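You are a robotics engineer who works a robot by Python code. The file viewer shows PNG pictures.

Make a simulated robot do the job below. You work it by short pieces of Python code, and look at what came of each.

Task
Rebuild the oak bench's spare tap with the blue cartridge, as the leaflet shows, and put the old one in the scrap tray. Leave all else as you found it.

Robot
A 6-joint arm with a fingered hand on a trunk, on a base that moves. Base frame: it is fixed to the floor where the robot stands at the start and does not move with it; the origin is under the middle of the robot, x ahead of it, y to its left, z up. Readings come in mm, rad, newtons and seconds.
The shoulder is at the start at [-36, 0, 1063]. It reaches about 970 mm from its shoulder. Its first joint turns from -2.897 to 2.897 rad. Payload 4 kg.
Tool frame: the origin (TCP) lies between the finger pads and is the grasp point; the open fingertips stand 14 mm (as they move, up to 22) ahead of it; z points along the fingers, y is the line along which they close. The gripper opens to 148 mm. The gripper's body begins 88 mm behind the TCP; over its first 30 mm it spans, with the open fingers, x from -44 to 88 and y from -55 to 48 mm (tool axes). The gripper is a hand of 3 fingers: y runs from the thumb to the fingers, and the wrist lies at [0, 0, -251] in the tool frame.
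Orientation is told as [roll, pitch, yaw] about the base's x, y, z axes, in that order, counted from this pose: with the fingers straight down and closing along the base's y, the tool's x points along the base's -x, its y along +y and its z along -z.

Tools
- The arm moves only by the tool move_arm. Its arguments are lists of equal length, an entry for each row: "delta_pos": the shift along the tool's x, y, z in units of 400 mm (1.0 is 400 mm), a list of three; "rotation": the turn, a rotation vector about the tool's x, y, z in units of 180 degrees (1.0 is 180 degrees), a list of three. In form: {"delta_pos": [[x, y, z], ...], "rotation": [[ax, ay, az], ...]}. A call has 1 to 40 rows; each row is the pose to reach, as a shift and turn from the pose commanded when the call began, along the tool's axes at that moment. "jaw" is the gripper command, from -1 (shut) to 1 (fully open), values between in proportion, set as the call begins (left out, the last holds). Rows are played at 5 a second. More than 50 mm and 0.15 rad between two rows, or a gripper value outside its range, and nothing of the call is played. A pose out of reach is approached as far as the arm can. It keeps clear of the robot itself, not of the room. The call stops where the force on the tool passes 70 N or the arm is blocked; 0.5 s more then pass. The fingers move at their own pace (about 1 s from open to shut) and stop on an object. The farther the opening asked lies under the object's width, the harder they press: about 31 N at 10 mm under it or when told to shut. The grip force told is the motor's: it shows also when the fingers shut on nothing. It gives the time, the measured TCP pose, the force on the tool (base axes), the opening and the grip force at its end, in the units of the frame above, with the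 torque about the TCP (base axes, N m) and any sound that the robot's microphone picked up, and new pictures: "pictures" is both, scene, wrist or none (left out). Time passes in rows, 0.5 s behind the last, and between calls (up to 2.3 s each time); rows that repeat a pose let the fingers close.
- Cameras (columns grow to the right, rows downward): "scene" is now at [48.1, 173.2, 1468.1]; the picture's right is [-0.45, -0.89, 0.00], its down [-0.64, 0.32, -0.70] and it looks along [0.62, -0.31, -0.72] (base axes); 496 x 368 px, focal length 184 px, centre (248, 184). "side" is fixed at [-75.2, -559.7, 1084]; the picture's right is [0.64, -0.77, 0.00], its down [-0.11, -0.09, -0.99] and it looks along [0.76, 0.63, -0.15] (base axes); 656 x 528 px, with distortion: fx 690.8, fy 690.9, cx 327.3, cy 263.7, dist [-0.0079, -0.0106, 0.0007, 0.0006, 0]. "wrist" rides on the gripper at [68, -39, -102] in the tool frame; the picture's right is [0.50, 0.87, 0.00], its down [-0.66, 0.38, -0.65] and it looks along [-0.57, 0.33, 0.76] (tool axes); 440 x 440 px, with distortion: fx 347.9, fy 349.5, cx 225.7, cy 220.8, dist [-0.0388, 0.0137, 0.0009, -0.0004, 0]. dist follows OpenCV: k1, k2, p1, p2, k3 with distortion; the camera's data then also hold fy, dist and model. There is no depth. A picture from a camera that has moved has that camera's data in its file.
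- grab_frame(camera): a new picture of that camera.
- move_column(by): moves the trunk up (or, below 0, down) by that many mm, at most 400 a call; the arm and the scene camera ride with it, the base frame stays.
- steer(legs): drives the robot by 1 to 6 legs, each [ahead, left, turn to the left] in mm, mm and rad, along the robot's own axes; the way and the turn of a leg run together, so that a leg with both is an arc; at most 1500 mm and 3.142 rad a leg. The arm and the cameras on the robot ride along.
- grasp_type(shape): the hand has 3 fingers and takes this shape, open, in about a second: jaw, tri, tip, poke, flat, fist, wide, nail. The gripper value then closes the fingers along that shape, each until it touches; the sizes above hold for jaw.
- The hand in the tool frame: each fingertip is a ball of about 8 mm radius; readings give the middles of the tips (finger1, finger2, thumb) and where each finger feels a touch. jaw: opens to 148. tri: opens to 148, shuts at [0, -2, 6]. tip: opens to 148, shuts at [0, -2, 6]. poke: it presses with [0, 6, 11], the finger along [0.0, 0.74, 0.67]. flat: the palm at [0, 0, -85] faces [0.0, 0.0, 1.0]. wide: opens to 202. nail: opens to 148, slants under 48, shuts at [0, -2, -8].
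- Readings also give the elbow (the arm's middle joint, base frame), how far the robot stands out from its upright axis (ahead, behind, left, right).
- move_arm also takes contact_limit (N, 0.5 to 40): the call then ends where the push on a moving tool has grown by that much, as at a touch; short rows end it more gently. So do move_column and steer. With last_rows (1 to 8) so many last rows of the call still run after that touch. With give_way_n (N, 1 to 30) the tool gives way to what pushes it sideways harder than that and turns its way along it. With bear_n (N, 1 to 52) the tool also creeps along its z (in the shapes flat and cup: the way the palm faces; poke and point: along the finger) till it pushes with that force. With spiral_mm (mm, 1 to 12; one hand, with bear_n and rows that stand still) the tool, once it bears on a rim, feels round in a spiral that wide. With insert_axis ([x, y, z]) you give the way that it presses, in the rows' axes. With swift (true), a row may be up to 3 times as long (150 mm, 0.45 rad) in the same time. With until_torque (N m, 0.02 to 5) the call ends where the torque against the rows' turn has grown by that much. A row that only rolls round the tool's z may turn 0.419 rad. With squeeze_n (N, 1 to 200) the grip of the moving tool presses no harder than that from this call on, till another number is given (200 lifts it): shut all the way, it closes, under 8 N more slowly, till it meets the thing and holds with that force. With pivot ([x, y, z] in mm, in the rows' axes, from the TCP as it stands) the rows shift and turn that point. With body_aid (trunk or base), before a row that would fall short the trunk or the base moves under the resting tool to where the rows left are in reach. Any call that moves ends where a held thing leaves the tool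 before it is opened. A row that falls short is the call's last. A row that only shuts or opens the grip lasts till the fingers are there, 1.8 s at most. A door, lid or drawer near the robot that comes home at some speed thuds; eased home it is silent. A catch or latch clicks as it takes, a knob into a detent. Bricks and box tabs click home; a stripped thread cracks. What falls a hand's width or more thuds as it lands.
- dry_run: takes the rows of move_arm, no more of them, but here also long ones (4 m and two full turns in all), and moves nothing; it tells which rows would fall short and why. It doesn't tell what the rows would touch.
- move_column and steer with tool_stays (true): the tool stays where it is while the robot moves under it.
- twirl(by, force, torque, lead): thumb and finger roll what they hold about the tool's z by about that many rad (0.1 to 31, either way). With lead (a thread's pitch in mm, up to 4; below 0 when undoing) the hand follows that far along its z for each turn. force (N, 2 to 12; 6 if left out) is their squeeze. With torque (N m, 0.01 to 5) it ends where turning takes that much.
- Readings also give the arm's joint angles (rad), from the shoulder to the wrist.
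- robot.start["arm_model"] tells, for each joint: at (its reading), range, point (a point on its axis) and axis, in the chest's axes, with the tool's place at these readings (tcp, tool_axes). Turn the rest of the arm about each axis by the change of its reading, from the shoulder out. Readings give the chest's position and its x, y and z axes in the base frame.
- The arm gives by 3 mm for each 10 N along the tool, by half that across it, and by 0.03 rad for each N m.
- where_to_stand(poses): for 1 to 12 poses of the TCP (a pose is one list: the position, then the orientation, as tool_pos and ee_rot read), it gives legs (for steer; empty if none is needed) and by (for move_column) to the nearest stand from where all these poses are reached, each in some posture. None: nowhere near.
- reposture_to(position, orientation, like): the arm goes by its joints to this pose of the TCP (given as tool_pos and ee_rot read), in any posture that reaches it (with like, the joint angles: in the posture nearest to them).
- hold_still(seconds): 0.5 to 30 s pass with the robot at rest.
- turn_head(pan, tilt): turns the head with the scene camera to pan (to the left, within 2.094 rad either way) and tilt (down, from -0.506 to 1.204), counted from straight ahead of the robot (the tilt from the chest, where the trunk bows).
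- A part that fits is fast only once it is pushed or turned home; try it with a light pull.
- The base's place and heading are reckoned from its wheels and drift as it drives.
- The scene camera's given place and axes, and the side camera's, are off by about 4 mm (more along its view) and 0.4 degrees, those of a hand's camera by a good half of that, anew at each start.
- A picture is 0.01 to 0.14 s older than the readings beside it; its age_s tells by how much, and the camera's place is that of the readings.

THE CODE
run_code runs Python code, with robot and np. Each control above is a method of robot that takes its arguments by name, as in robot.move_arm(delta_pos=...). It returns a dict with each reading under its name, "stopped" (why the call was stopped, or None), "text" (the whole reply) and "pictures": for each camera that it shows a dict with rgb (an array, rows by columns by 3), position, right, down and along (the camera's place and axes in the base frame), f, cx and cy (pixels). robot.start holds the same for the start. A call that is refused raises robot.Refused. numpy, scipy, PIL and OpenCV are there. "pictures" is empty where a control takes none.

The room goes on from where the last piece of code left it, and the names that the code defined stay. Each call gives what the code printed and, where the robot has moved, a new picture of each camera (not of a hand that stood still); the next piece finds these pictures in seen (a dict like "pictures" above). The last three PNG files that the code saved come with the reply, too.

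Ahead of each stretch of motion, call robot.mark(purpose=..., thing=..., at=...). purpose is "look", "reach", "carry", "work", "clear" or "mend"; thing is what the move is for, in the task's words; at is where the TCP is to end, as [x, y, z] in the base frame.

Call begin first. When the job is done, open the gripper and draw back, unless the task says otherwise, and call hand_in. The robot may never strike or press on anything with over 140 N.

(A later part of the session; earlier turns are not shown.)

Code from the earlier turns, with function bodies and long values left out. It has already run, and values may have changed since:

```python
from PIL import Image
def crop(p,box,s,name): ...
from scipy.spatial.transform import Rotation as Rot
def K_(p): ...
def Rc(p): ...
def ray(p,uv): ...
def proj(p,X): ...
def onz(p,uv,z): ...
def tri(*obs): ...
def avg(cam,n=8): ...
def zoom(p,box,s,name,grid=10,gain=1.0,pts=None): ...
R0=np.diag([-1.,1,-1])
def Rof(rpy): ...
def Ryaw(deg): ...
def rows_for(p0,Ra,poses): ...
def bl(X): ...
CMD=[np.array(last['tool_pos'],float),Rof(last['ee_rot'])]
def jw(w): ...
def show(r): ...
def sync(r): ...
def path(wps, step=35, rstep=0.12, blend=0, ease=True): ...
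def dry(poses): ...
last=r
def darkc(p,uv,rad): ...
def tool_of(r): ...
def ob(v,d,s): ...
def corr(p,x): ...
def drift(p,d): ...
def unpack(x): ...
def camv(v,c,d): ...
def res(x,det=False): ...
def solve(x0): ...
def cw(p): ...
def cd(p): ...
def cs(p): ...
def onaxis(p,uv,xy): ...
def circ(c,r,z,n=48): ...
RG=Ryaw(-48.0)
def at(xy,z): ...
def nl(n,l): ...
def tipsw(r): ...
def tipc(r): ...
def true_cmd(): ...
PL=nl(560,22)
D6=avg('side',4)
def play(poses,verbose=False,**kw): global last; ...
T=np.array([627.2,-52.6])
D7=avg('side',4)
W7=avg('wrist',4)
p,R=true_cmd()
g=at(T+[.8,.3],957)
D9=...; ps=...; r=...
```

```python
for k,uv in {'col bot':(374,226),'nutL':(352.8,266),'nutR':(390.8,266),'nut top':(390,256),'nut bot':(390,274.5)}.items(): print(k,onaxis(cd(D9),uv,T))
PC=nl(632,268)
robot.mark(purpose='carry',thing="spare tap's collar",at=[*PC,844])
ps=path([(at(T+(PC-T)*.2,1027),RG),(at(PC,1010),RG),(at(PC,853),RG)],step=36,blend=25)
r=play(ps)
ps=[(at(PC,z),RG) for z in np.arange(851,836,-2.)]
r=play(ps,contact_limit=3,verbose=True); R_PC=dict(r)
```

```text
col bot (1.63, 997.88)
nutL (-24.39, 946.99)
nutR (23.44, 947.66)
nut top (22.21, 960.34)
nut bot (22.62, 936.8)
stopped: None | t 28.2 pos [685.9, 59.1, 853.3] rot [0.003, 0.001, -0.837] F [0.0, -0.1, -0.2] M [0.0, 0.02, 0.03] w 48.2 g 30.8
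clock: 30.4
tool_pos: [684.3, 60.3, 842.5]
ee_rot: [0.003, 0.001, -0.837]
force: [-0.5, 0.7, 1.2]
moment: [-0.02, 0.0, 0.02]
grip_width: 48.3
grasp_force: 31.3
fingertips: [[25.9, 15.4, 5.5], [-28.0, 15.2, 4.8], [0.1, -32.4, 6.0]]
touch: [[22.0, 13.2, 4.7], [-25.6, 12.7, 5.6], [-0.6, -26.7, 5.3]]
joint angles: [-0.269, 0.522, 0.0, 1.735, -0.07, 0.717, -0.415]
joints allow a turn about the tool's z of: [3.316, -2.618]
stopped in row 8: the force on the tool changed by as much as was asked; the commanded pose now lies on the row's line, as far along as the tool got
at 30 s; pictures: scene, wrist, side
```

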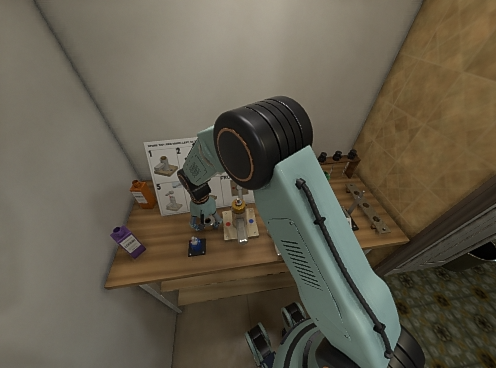

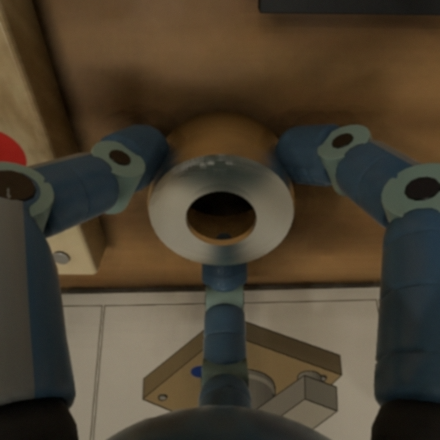

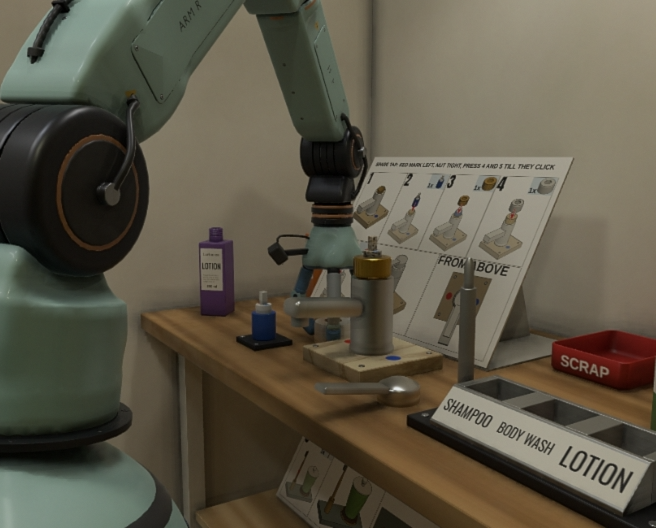

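```python
YAW=[-48.0]
def ypath(wps,step=35,rstep=8.0,blend=0,ease=True):
    # wps: (pos,yaw_deg) with the fingers straight down; yaw is not wrapped
    W=[np.r_[CMD[0],YAW[0]]]+[np.r_[p,y] for p,y in wps];Q=[]
    for a,b in zip(W[:-1],W[1:]):
        L=max(np.linalg.norm(b[:3]-a[:3])/step,abs(b[3]-a[3])/rstep,1e-3);m=max(2,int(np.ceil(L*50)))
        Q+=[a+(b-a)*t for t in np.arange(m)/m]
    Q=np.array(Q+[W[-1]])
    if blend:
        k=min(max(1,int(blend/step*50)),len(Q)-2)
        Qp=np.vstack([2*Q[0]-Q[k:0:-1],Q,2*Q[-1]-Q[-2:-k-2:-1]])
        Q=np.array([np.convolve(Qp[:,j],np.ones(2*k+1)/(2*k+1),'valid') for j in range(4)]).T
    n=int(np.ceil((len(Q)-1)/50+(2 if ease else 0)))
    v=np.minimum(1,np.minimum(np.arange(1,n+1),np.arange(n,0,-1))/3+.01) if ease else np.ones(n)
    s=np.cumsum(v)/v.sum()*(len(Q)-1)
    return [np.array([np.interp(x,np.arange(len(Q)),Q[:,j]) for j in range(4)]) for x in s]
def yposes(qs): return [(q[:3],Ryaw(q[3])) for q in qs]
def yaw_meas(r,near): 
    y=np.degrees(r['ee_rot'][2]); return y+360*round((near-y)/360)
def yplay(qs,**kw):
    y0=YAW[0]; q70=last['joint angles'][6]
    r=play(yposes(qs),**kw)
    if r['stopped'] is None: YAW[0]=qs[-1][3]
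    elif abs(qs[-1][3]-y0)>1e-6:
        YAW[0]=yaw_meas(r,y0-np.degrees(r['joint angles'][6]-q70)); CMD[1]=Ryaw(YAW[0])
    return r
T=np.array([627.3,-52.5])
robot.mark(purpose='clear',thing="spare tap's collar",at=[*PC,843])
r=play([(at(PC,842.8),RG),(at(PC,843.2),RG)],jaw=jw(68))
Y0=-245.
qs=ypath([(at(PC,890),-58),(at(PC,1010),-120),(at(PC+(T-PC)*.5,1028),-170),(at(T,1020),-215),(at(T,956),Y0)],step=34,rstep=8.2,blend=25)
print(len(qs),dry(yposes(qs)))
```

```text
stopped: None | t 31.6 pos [682.2, 59.9, 840.9] rot [0.003, 0.001, -0.837] F [-0.2, 0.4, 0.2] M [0.02, 0.0, 0.0] w 69.2 g 0.0
27 would fall short: row 24, 25, 26, 27 (row 24: joint 6 at its end (1 is at the shoulder); short by 3.0 mm and 0.75 rad; another posture of the arm reaches the last pose; with body_aid the robot looks for a place from which the rows are in reach)
fingertips at the last pose, as now bent (base frame): [[624.0, -95.0, 948.0], [593.0, -28.0, 948.0], [665.0, -35.0, 948.0]]
at 32 s; pictures: scene, wrist, side
```

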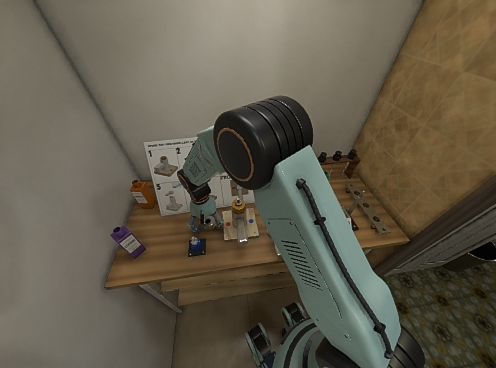

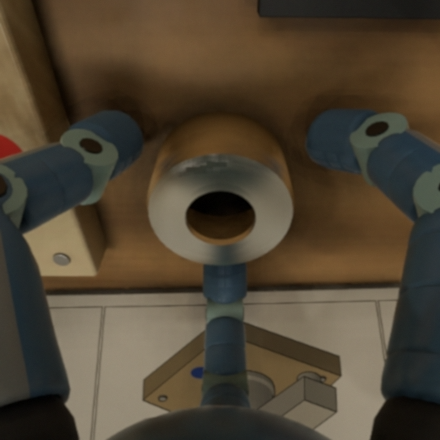

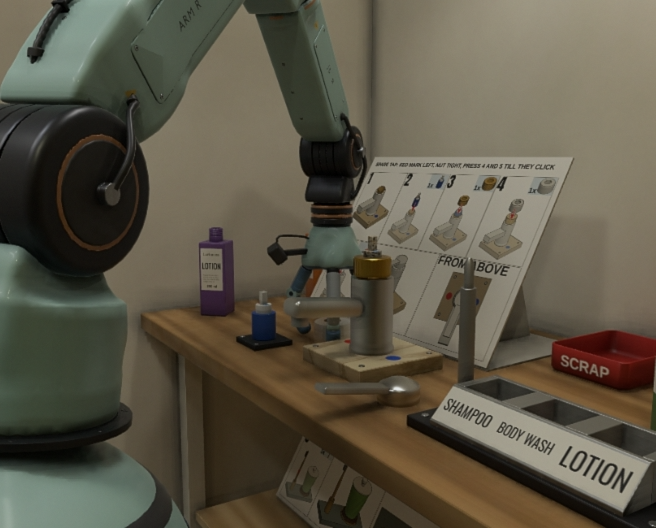

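```python
_rows_for=rows_for
def rows_for(p0,Ra,poses):
    dp,ro=_rows_for(p0,Ra,poses); prev=np.zeros(3); out=[]
    for v in ro:
        v=np.array(v); n=np.linalg.norm(v)
        if n>1e-9:
            c=[v/n*(n+2*k) for k in(-2,-1,0,1)]; v=min(c,key=lambda w:np.linalg.norm(w-prev))
        prev=v; out.append(v.tolist())
    return dp,out
print(rows_for(CMD[0],CMD[1],yposes(qs))[1][-5:])
print(dry(yposes(qs)))
```

```text
[[0.0, 0.0, 0.9614252169206863], [0.0, 0.0, 1.0054713187497453], [0.0, 0.0, 1.0495174205788045], [0.0, 0.0, 1.0793219494831336], [0.0, 0.0, 1.0944444444444446]]
every row is in reach
fingertips at the last pose, as now bent (base frame): [[624.0, -95.0, 948.0], [593.0, -28.0, 948.0], [665.0, -35.0, 948.0]]
at 32 s; pictures: scene, wrist, side
```

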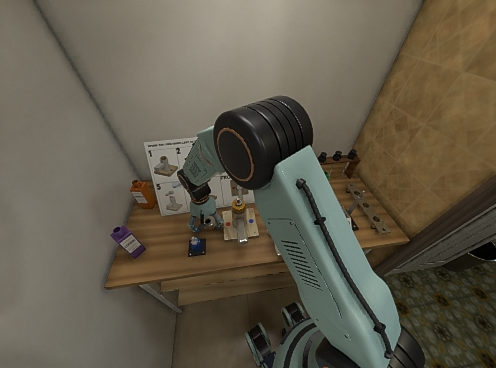

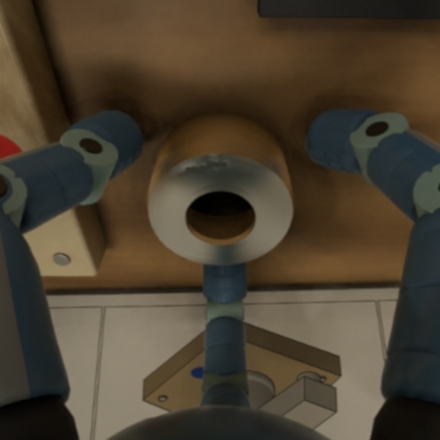

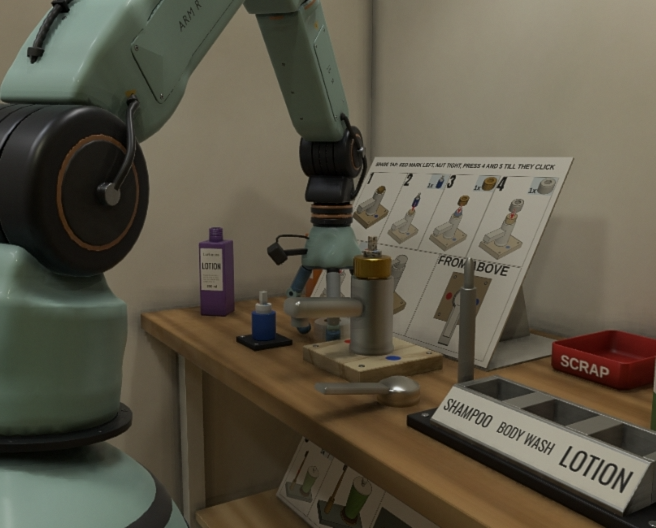

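```python
p,R=true_cmd();print(p,CMD[0])
CMD[0][2]=p[2]
qs=ypath([(at(PC,890),-58),(at(PC,1010),-120),(at(PC+(T-PC)*.5,1028),-170),(at(T,1020),-215),(at(T,956),Y0)],step=34,rstep=8.2,blend=25)
robot.mark(purpose='reach',thing="spare tap's nut",at=[*T,956])
r=yplay(qs,jaw=jw(66),verbose=True); print(tipc(r)); R_W10=dict(r)
D10=avg('side',4);W10=avg('wrist',4)
zoom(D10,(310,190,440,310),8,'a.png',gain=1.5)
zoom(W10,(60,60,400,400),3,'b.png',gain=1.3,grid=20,pts=np.vstack([proj(cw(W10),circ(T,23.8,958))]))
```

```text
[683.56  59.26 841.28] [683.88  59.58 843.2 ]
clock: 37.5
tool_pos: [627.4, -53.3, 955.8]
ee_rot: [0.001, 0.004, 2.009]
force: [-0.1, 0.7, -0.4]
moment: [0.01, 0.0, -0.03]
grip_width: 65.7
grasp_force: 0.0
fingertips: [[35.5, 20.4, 6.5], [-35.4, 20.3, 6.4], [-0.6, -40.8, 6.4]]
joint angles: [-0.058, 0.173, 0.0, 1.93, -0.017, 0.862, 2.773]
joints allow a turn about the tool's z of: [0.175, -5.76]
(array([627.4 , -53.42]), np.float64(32.852428706561895), array([949.46, 949.28, 949.36]))
at 37 s; pictures: scene, wrist, side, a.png, b.png
```

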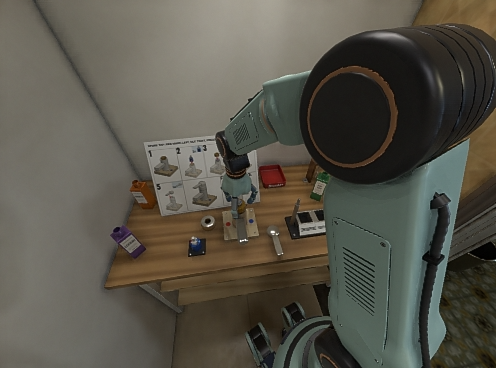

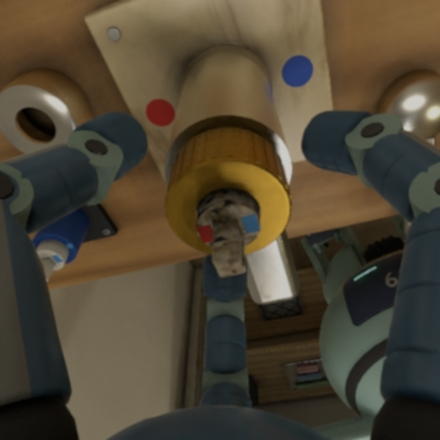

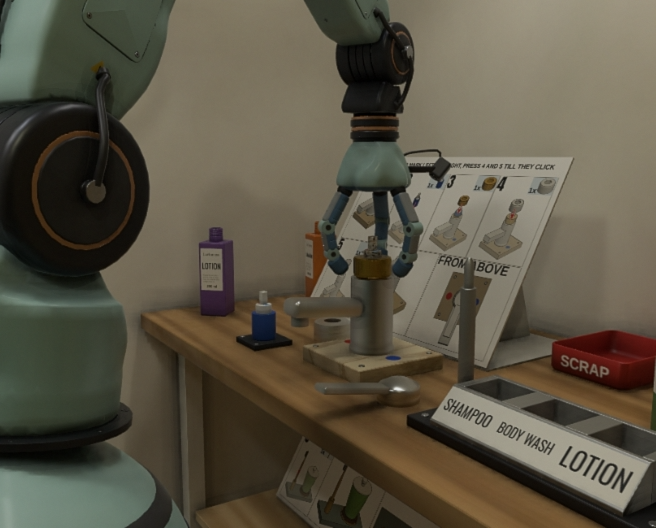

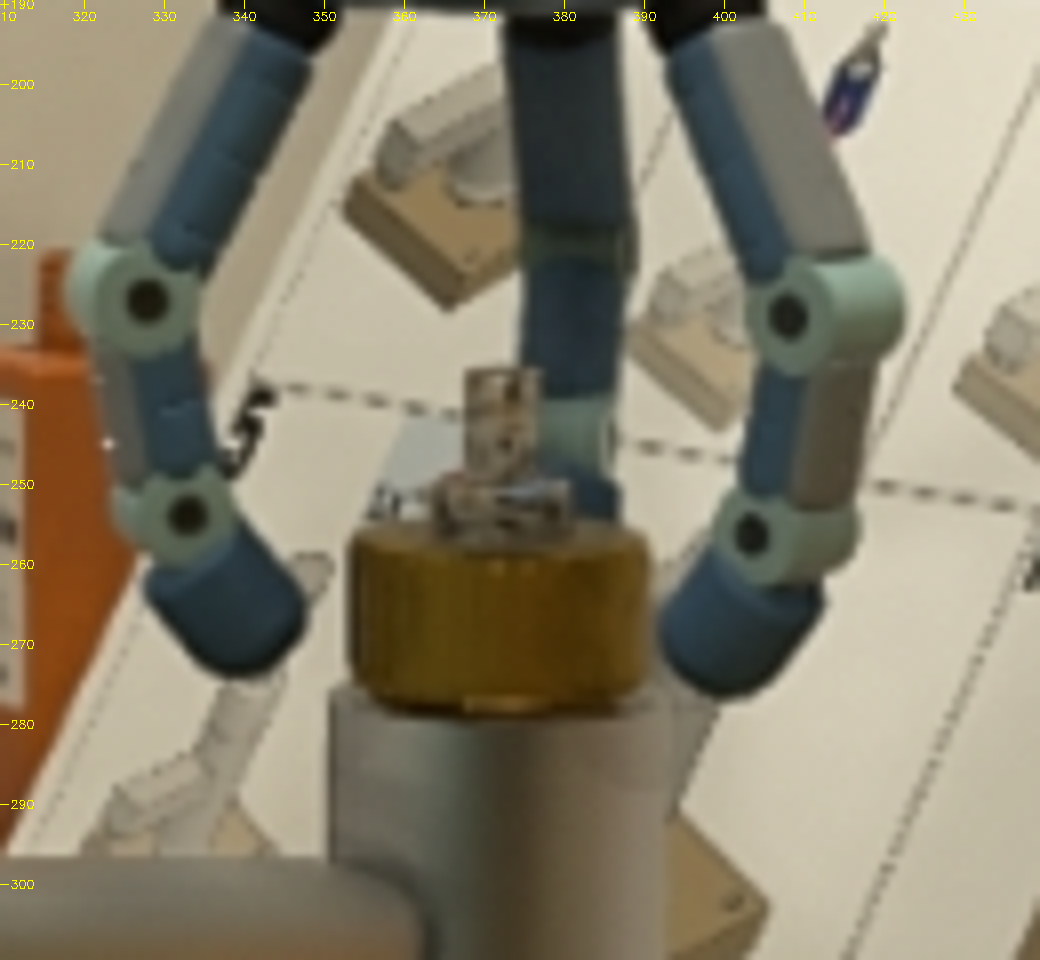

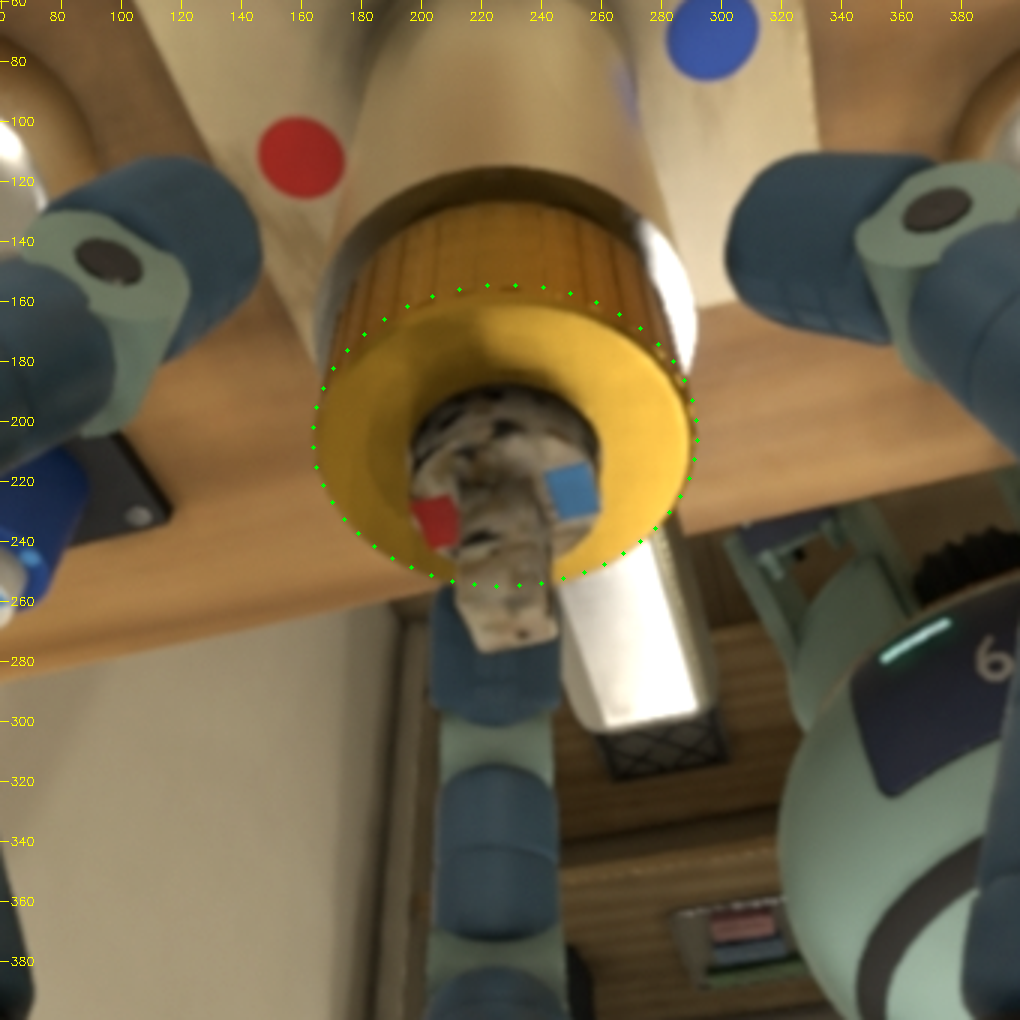

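```python
g=at(T,956)
r=yplay([np.r_[g,Y0]]*5,jaw=-1,verbose=True);print(tipc(r));R_G3=dict(r)
W11=avg('wrist',3)
robot.mark(purpose='work',thing="spare tap's nut",at=[*T,958])
qs=[np.r_[g+[0,0,a/360*2.5],Y0+a] for a in (2,5,9,14,20,27,35,43,51,59)]
r=yplay(qs,verbose=True);print(tipc(r))
W12=avg('wrist',3)
Image.fromarray(np.hstack([W11['rgb'][100:290,140:320],W12['rgb'][100:290,140:320]])).resize((1440,760),Image.BICUBIC).save('a.png')
```

```text
clock: 39.8
tool_pos: [627.2, -52.9, 954.2]
ee_rot: [0.001, 0.004, 2.009]
force: [-0.1, -0.3, -0.8]
mean force: [0.16, -0.21, -0.07]
moment: [0.02, 0.02, -0.02]
grip_width: 43.3
grasp_force: 31.1
fingertips: [[23.9, 13.9, 4.7], [-25.8, 14.8, 5.2], [0.2, -25.9, 5.5]]
touch: [[19.8, 12.6, 5.0], [-21.5, 13.1, 4.7], [-1.6, -21.4, 5.5]]
joint angles: [-0.058, 0.175, 0.0, 1.932, -0.017, 0.86, 2.772]
joints allow a turn about the tool's z of: [0.175, -5.76]
(array([625.01, -52.65]), np.float64(19.808904253802844), array([949.61, 948.91, 948.67]))
clock: 42.3
tool_pos: [627.6, -51.5, 955.4]
ee_rot: [0.0, -0.002, 3.041]
force: [3.0, 1.8, -0.1]
moment: [0.04, -0.03, -0.03]
grip_width: 43.1
grasp_force: 31.0
fingertips: [[22.3, 14.6, 4.0], [-25.8, 14.8, 5.2], [0.3, -27.2, 4.9]]
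touch: [[19.7, 12.6, 4.5], [-22.0, 11.2, 5.2], [-1.3, -22.6, 5.1]]
joint angles: [-0.059, 0.173, 0.0, 1.934, -0.012, 0.864, 1.738]
joints allow a turn about the tool's z of: [1.222, -4.712]
(array([625.73, -51.91]), np.float64(19.879780397309524), array([951.36, 950.25, 950.5 ]))
at 42 s; pictures: scene, wrist, side, a.png
```

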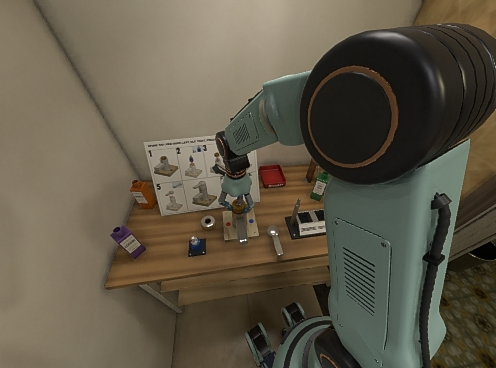

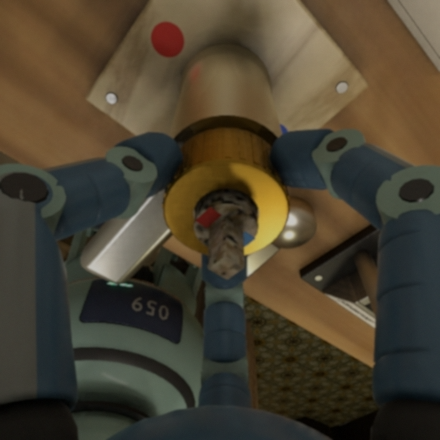

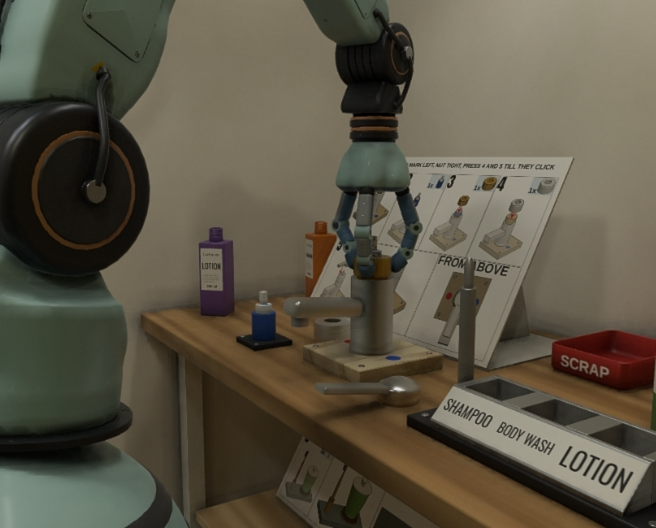

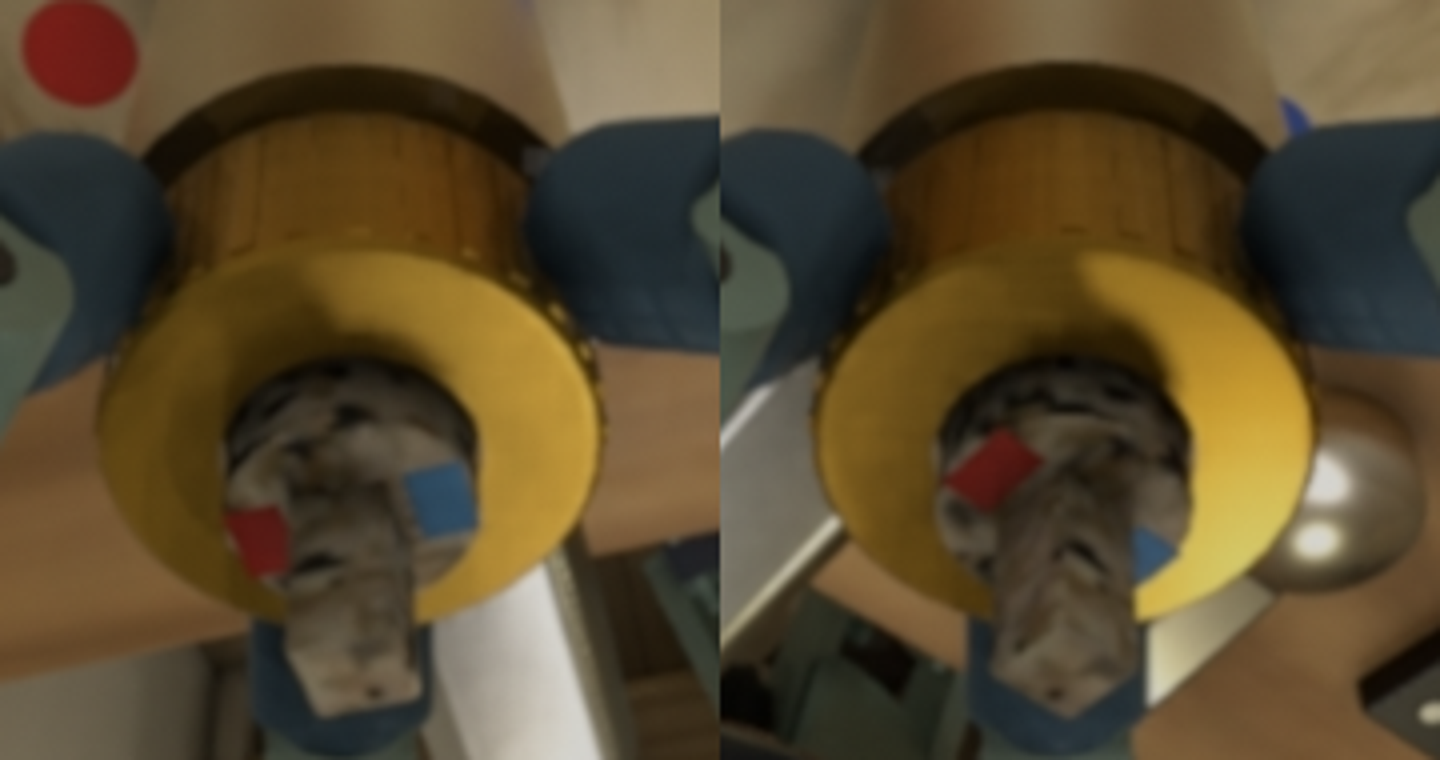

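```python
def turn_rows(p0,y0,y1,dz,step=20):
    n=int(np.ceil(abs(y1-y0)/step+1.4)); v=np.minimum(1,np.minimum(np.arange(1,n+1),np.arange(n,0,-1))/2.5)
    s=np.cumsum(v)/v.sum()
    return [np.r_[p0+[0,0,dz*t],y0+(y1-y0)*t] for t in s]
qs=turn_rows(CMD[0].copy(),YAW[0],74,2.6)
print([round(q[3]) for q in qs])
try:
    r=yplay(qs,verbose=True)
except robot.Refused as e:
    print('refused',e)
D13=avg('side',4)
zoom(D13,(310,190,440,310),8,'a.png',gain=1.5)
```

```text
[-178, -163, -143, -124, -105, -85, -66, -46, -27, -7, 12, 31, 51, 66, 74]
clock: 45.7
tool_pos: [627.2, -53.8, 956.7]
ee_rot: [0.002, 0.001, 1.294]
force: [-1.3, -5.5, -1.7]
moment: [-0.03, 0.02, -0.04]
grip_width: 42.9
grasp_force: 31.2
fingertips: [[24.2, 13.9, 4.5], [-25.8, 14.8, 5.2], [0.3, -27.2, 4.9]]
touch: [[20.4, 11.7, 4.8], [-22.2, 11.7, 5.7], [-1.1, -22.9, 5.5]]
joint angles: [-0.056, 0.169, 0.0, 1.932, -0.016, 0.867, -2.796]
joints allow a turn about the tool's z of: [5.76, -0.175]
at 46 s; pictures: scene, wrist, side, a.png
```

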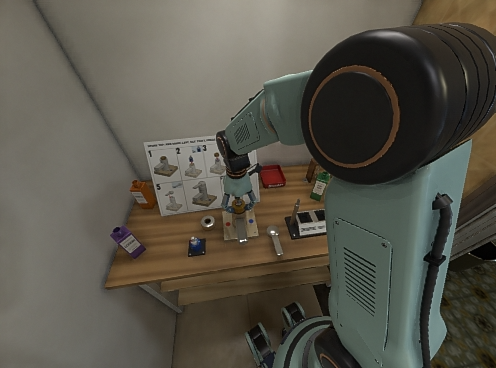

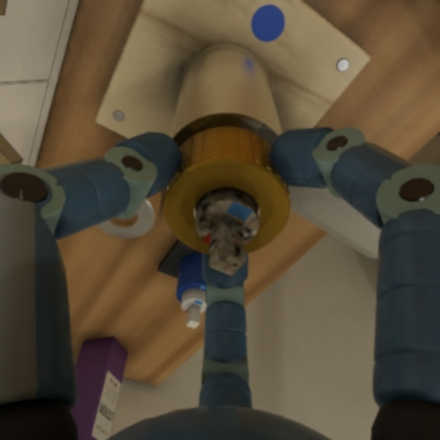

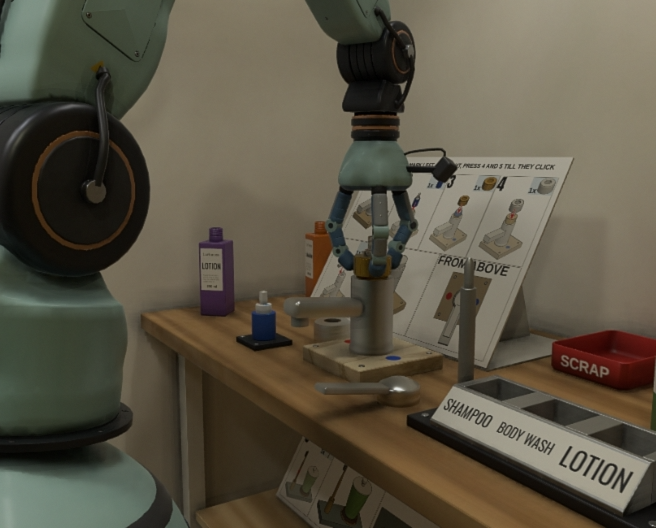

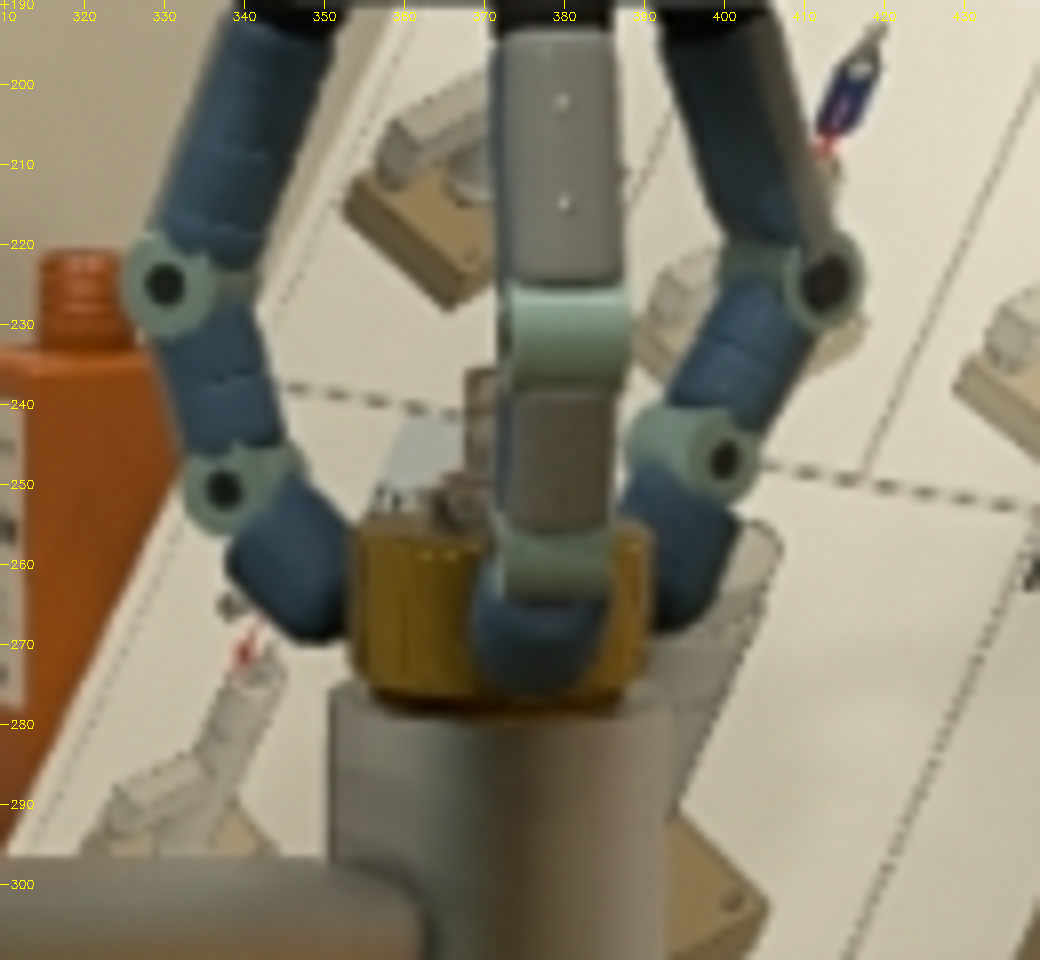

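```python
p0=CMD[0].copy()
qs=[np.r_[p0+[0,0,d],YAW[0]] for d in (1.5,3,4.5,6,8)]
r=yplay(qs,contact_limit=5,verbose=True)
D14=avg('side',4)
zoom(D14,(310,190,440,310),8,'a.png',gain=1.5)
```

```text
clock: 46.8
tool_pos: [627.1, -54.0, 956.6]
ee_rot: [0.001, 0.001, 1.294]
force: [0.6, -1.2, -0.7]
moment: [0.02, 0.01, 0.02]
grip_width: 42.9
grasp_force: 31.4
fingertips: [[24.2, 13.9, 4.5], [-25.8, 14.8, 5.2], [0.3, -27.2, 4.9]]
touch: [[20.3, 12.1, 5.4], [-21.7, 12.2, 4.7], [-0.9, -21.8, 4.5]]
joint angles: [-0.054, 0.169, 0.0, 1.936, -0.014, 0.864, -2.8]
joints allow a turn about the tool's z of: [5.76, -0.175]
stopped in row 3: the force on the tool changed by as much as was asked; the commanded pose now lies on the row's line, as far along as the tool got
at 47 s; pictures: scene, wrist, side, a.png
```

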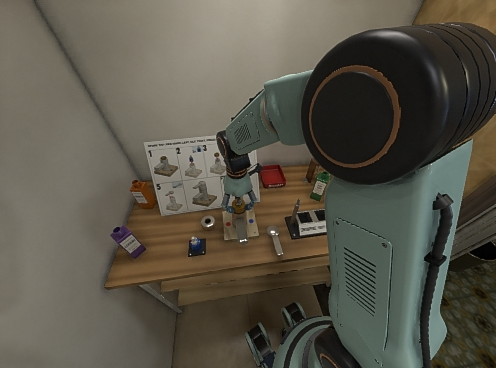

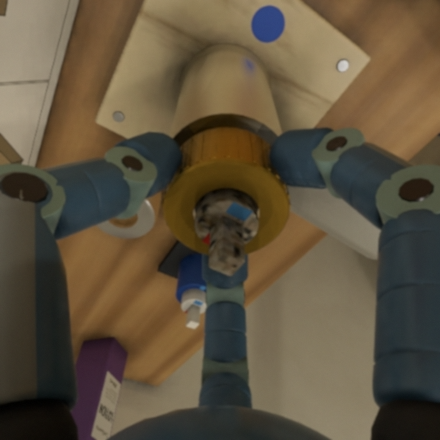

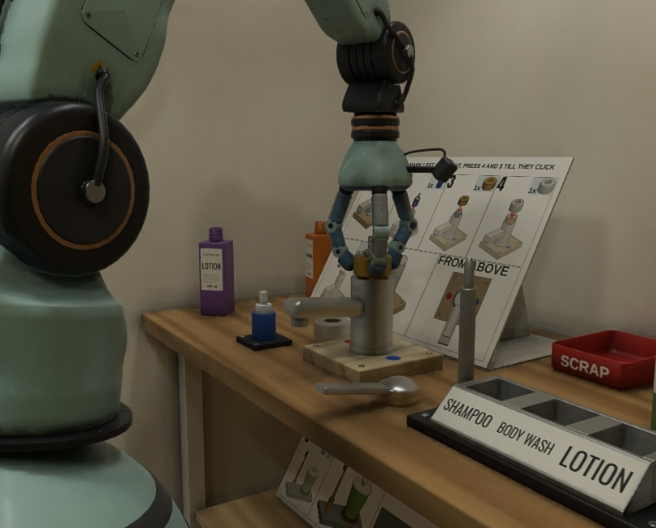

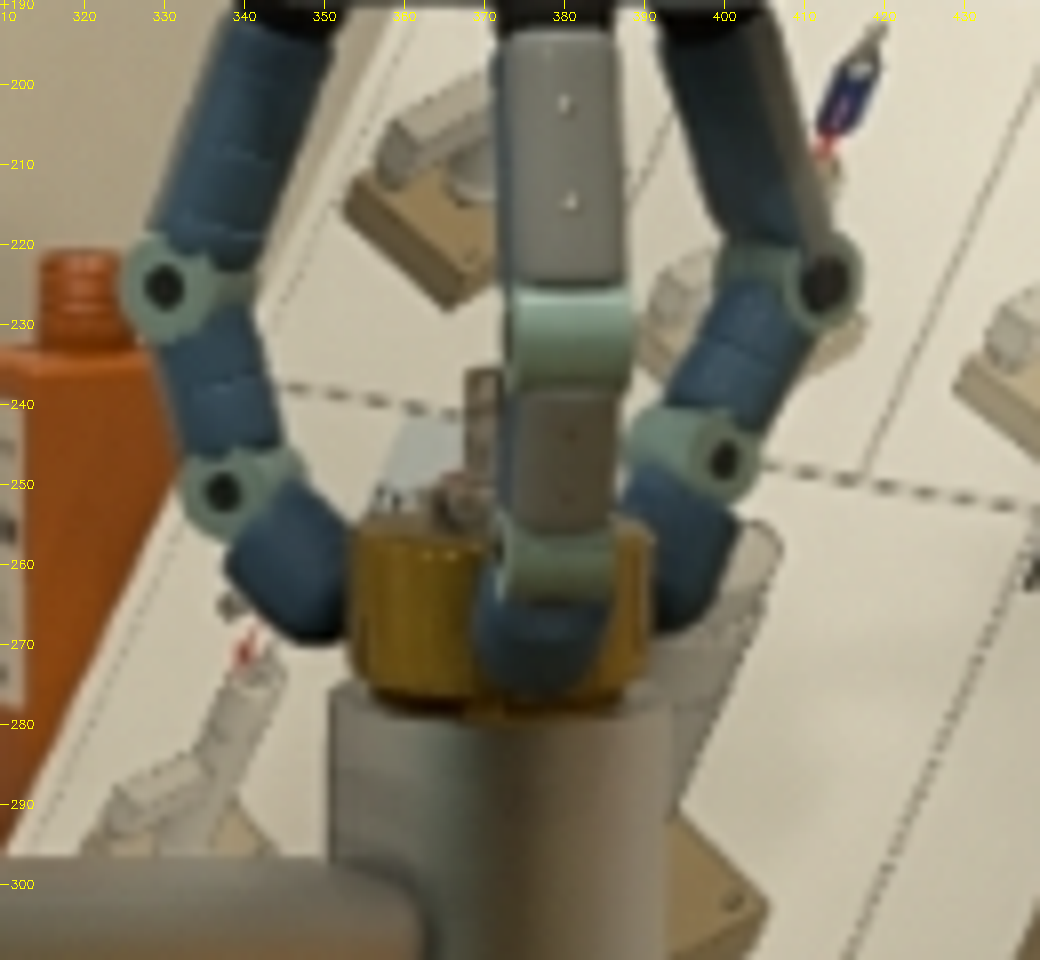

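```python
p,R=true_cmd();print(p,CMD[0]);CMD[0]=p.copy()
g=at(T,957.5)
qs=[np.r_[CMD[0],YAW[0]]]*2+turn_rows(g,YAW[0],-248,0,step=23)
r=yplay(qs,jaw=jw(62))
r=yplay([np.r_[g,YAW[0]]]*4,jaw=-1); print(r.get('touch'))
qs=turn_rows(g,YAW[0],74,5.0,step=21)
r=yplay(qs,verbose=True)
D15=avg('side',4)
zoom(D15,(310,190,440,310),8,'a.png',gain=1.5)
```

```text
[627.17 -52.15 956.92] [627.3 -52.5 956.6]
stopped: None | t 51.5 pos [627.2, -53.4, 957.9] rot [0.004, 0.0, 1.95] F [-0.8, 0.7, -0.5] M [-0.01, 0.04, -0.02] w 63.3 g 0.0
stopped: None | t 53.4 pos [626.3, -52.6, 956.7] rot [0.005, -0.002, 1.954] F [0.5, 0.9, 0.2] M [0.01, 0.07, -0.03] w 42.8 g 30.9
[[19.5, 12.0, 5.1], [-21.4, 13.1, 4.8], [0.0, -21.6, 4.6]]
clock: 57.5
tool_pos: [627.9, -53.1, 960.2]
ee_rot: [0.003, 0.004, 1.299]
force: [-1.1, -3.2, -6.6]
moment: [0.05, 0.13, -0.06]
grip_width: 43.1
grasp_force: 30.5
fingertips: [[24.2, 14.5, 5.1], [-24.4, 13.9, 4.2], [0.4, -27.0, 5.0]]
touch: [[20.2, 11.5, 4.8], [-21.3, 13.7, 4.7], [0.2, -22.9, 4.9]]
joint angles: [-0.058, 0.166, 0.0, 1.929, -0.017, 0.878, -2.8]
joints allow a turn about the tool's z of: [5.76, -0.175]
at 57 s; pictures: scene, wrist, side, a.png
```

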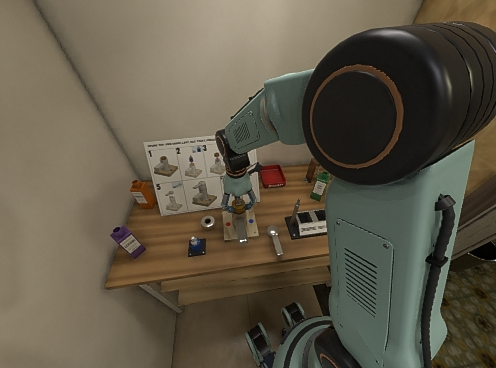

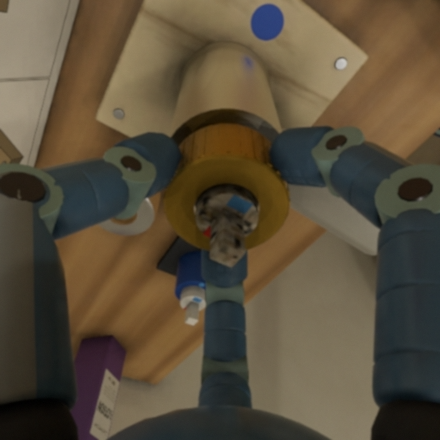

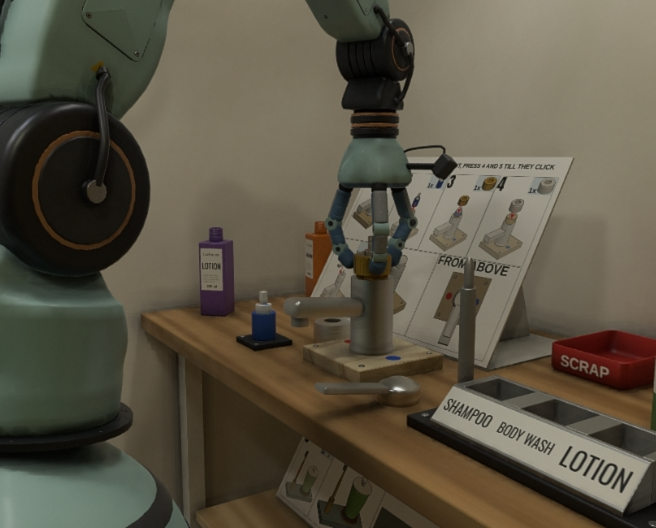

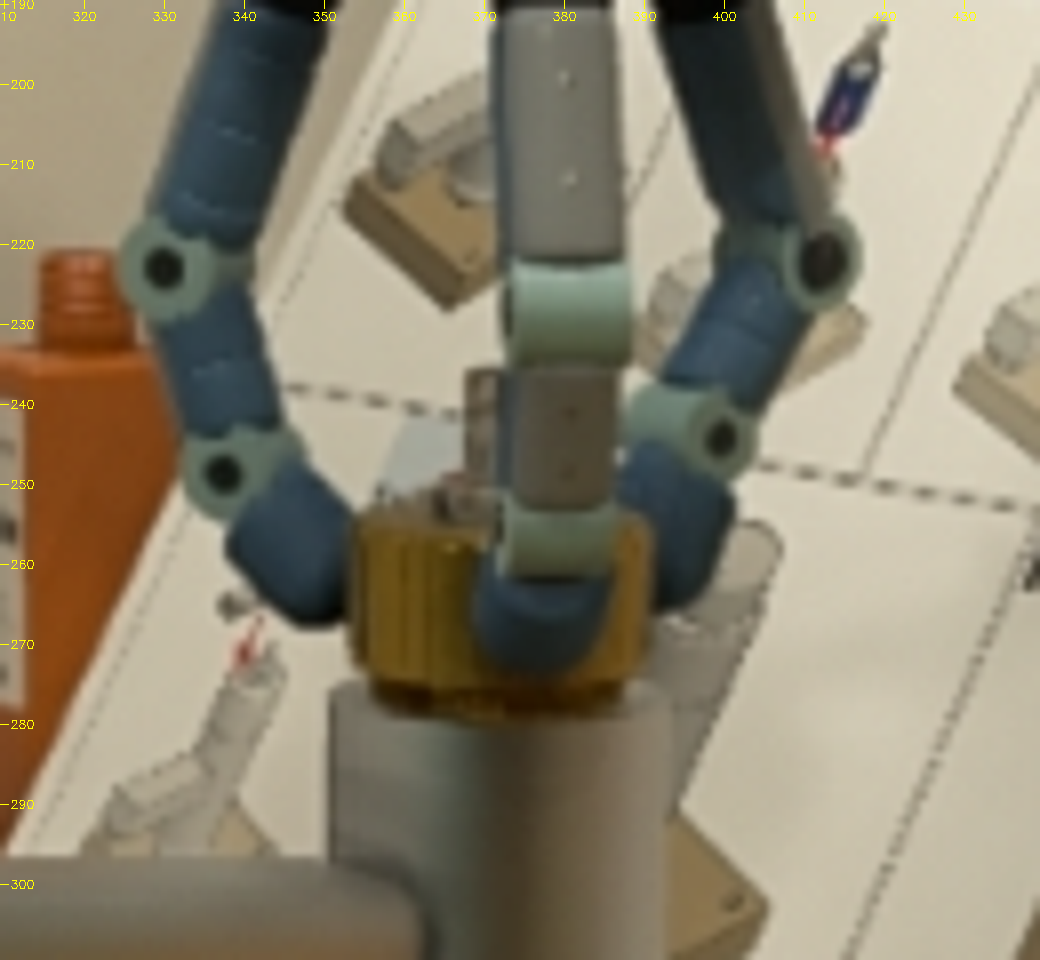

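```python
def unscrew(z):
    g=at(T,z)
    qs=[np.r_[CMD[0]-[0,0,1.5],YAW[0]]]*2+turn_rows(g,YAW[0],-248,0,step=23)
    r=yplay(qs,jaw=jw(62))
    r=yplay([np.r_[g,YAW[0]]]*4,jaw=-1); print(r.get('touch'))
    qs=turn_rows(g,YAW[0],74,5.0,step=21)
    return yplay(qs,verbose=True)
r=unscrew(958.5)
D16=avg('side',4)
zoom(D16,(310,190,440,310),8,'a.png',gain=1.5)
```

```text
Traceback (most recent call last):
  File "code30", line 9, in <module>
    r=unscrew(958.5)
  File "code30", line 5, in unscrew
    r=yplay(qs,jaw=jw(62))
  File "code23", line 23, in yplay
    r=play(yposes(qs),**kw)
  File "code20", line 6, in play
    r=robot.move_arm(delta_pos=dp,rotation=ro,**kw); last=r
Refused: row 3 steps farther than a row can; nothing moved
at 57 s; pictures: scene, wrist, side
```

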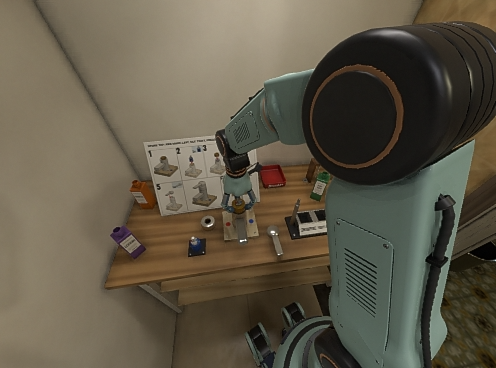

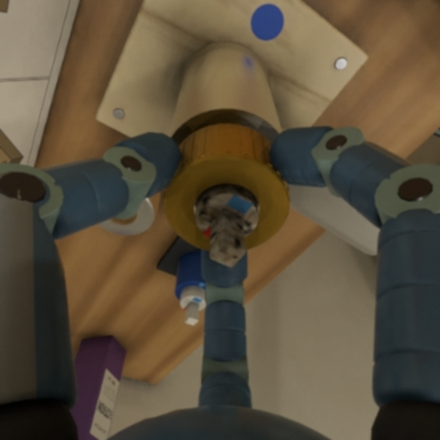

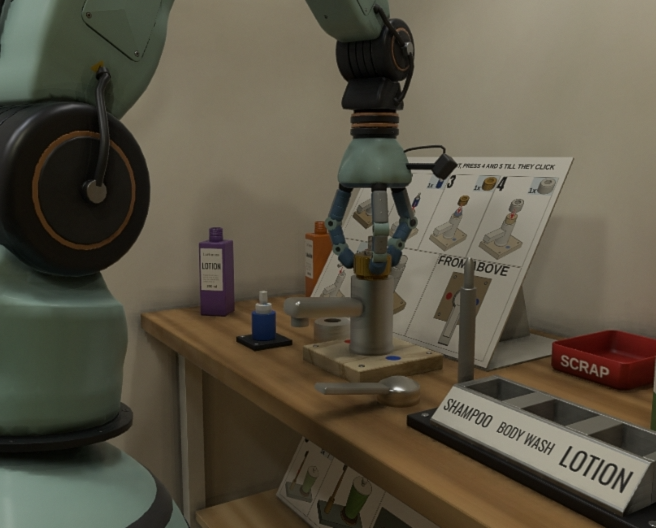

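```python
def unscrew(z):
    g=at(T,z)
    qs=[np.r_[(CMD[0]+g)/2,YAW[0]],np.r_[g,YAW[0]]]+turn_rows(g,YAW[0],-248,0,step=23)
    r=yplay(qs,jaw=jw(62))
    r=yplay([np.r_[g,YAW[0]]]*4,jaw=-1); print(r.get('touch'))
    qs=turn_rows(g,YAW[0],74,5.0,step=21)
    return yplay(qs,verbose=True)
r=unscrew(958.5)
D16=avg('side',4)
zoom(D16,(310,190,440,310),8,'a.png',gain=1.5)
```

```text
stopped: None | t 61.4 pos [627.1, -52.1, 959.6] rot [-0.001, -0.001, 1.954] F [-0.6, 0.7, -0.4] M [0.0, 0.0, 0.0] w 62.0 g 0.1
stopped: None | t 63.0 pos [628.4, -52.3, 957.9] rot [-0.002, -0.002, 1.957] F [1.5, 1.1, -0.3] M [0.01, 0.02, 0.05] w 42.2 g 30.8
[[19.4, 11.7, 5.2], [-22.2, 12.4, 5.4], [-0.4, -22.8, 4.6]]
clock: 66.9
tool_pos: [627.1, -54.1, 960.2]
ee_rot: [0.008, 0.004, 1.291]
force: [2.5, -3.5, -5.6]
moment: [0.0, -0.02, -0.07]
grip_width: 42.7
grasp_force: 31.1
fingertips: [[24.1, 13.3, 5.8], [-26.3, 13.6, 4.9], [0.1, -27.2, 5.5]]
touch: [[20.6, 12.0, 4.6], [-22.3, 11.3, 4.4], [0.0, -21.7, 4.7]]
joint angles: [-0.056, 0.166, 0.0, 1.927, -0.014, 0.883, -2.798]
joints allow a turn about the tool's z of: [5.76, -0.175]
at 67 s; pictures: scene, wrist, side, a.png
```

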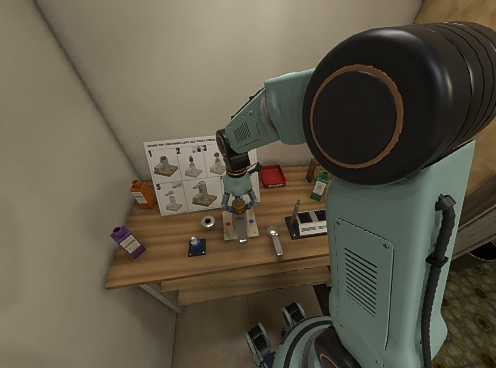

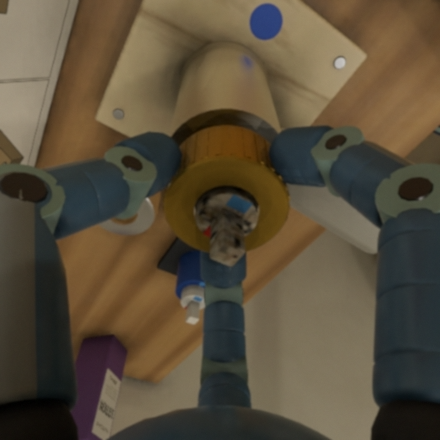

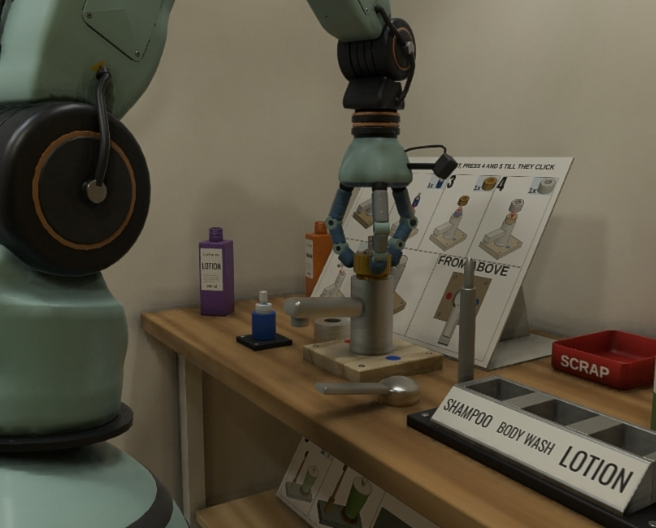

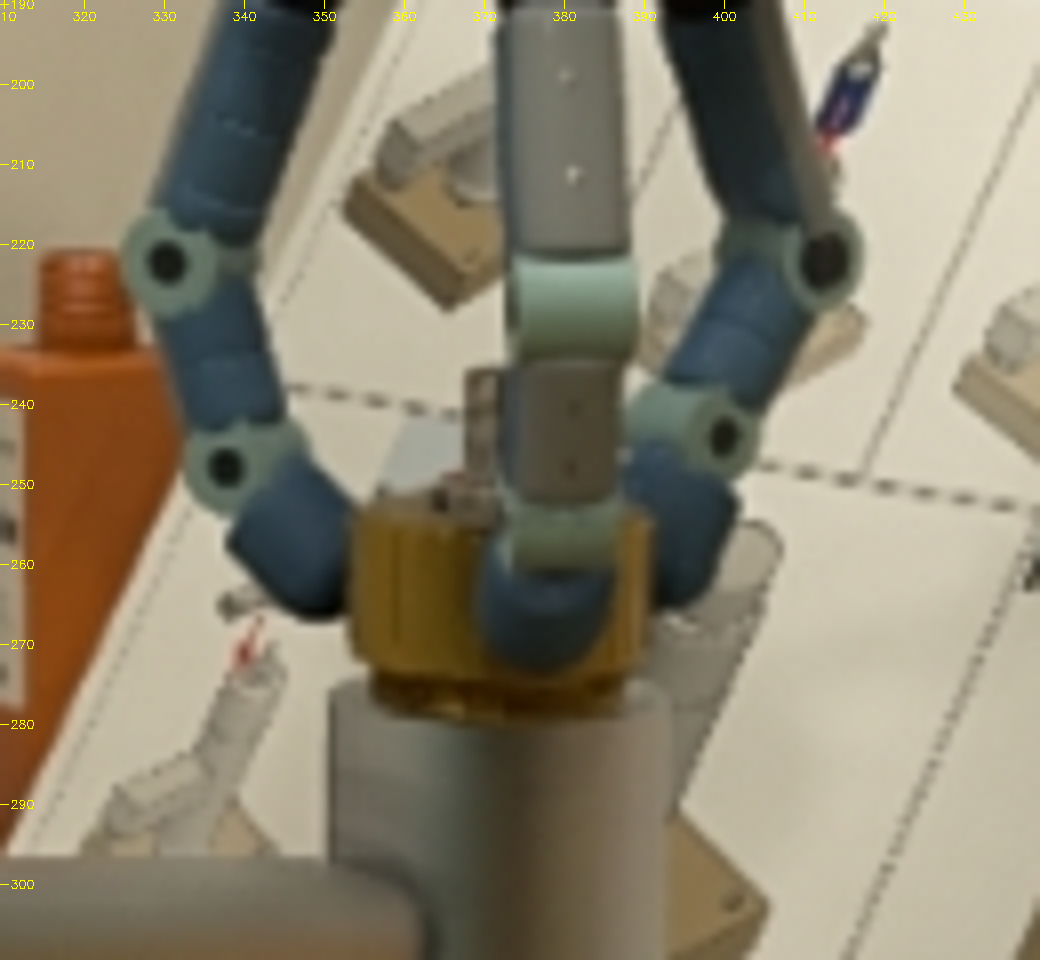

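```python
r=unscrew(959.7)
D17=avg('side',4)
zoom(D17,(310,190,440,310),8,'a.png',gain=1.5)
```

```text
stopped: None | t 71.0 pos [627.3, -52.9, 959.3] rot [-0.001, -0.001, 1.951] F [0.5, -0.8, 0.6] M [0.04, 0.0, -0.01] w 63.7 g 0.0
stopped: None | t 73.4 pos [627.3, -53.2, 958.8] rot [0.001, -0.002, 1.953] F [0.2, 0.1, 0.8] M [0.01, 0.05, 0.01] w 44.0 g 31.0
[[19.7, 11.0, 5.4], [-21.2, 11.5, 4.3], [-1.2, -23.1, 5.1]]
clock: 77.4
tool_pos: [627.3, -52.2, 965.8]
ee_rot: [0.002, 0.005, 1.288]
force: [-0.1, -1.0, -0.5]
moment: [-0.05, 0.01, 0.02]
grip_width: 43.8
grasp_force: 30.8
fingertips: [[22.8, 13.5, 4.7], [-24.4, 15.2, 4.7], [0.5, -28.2, 5.1]]
touch: [[19.3, 10.9, 4.4], [-21.3, 11.0, 5.2], [-1.0, -24.5, 5.9]]
joint angles: [-0.059, 0.157, 0.0, 1.922, -0.016, 0.894, -2.791]
joints allow a turn about the tool's z of: [5.76, -0.175]
at 77 s; pictures: scene, wrist, side, a.png
```

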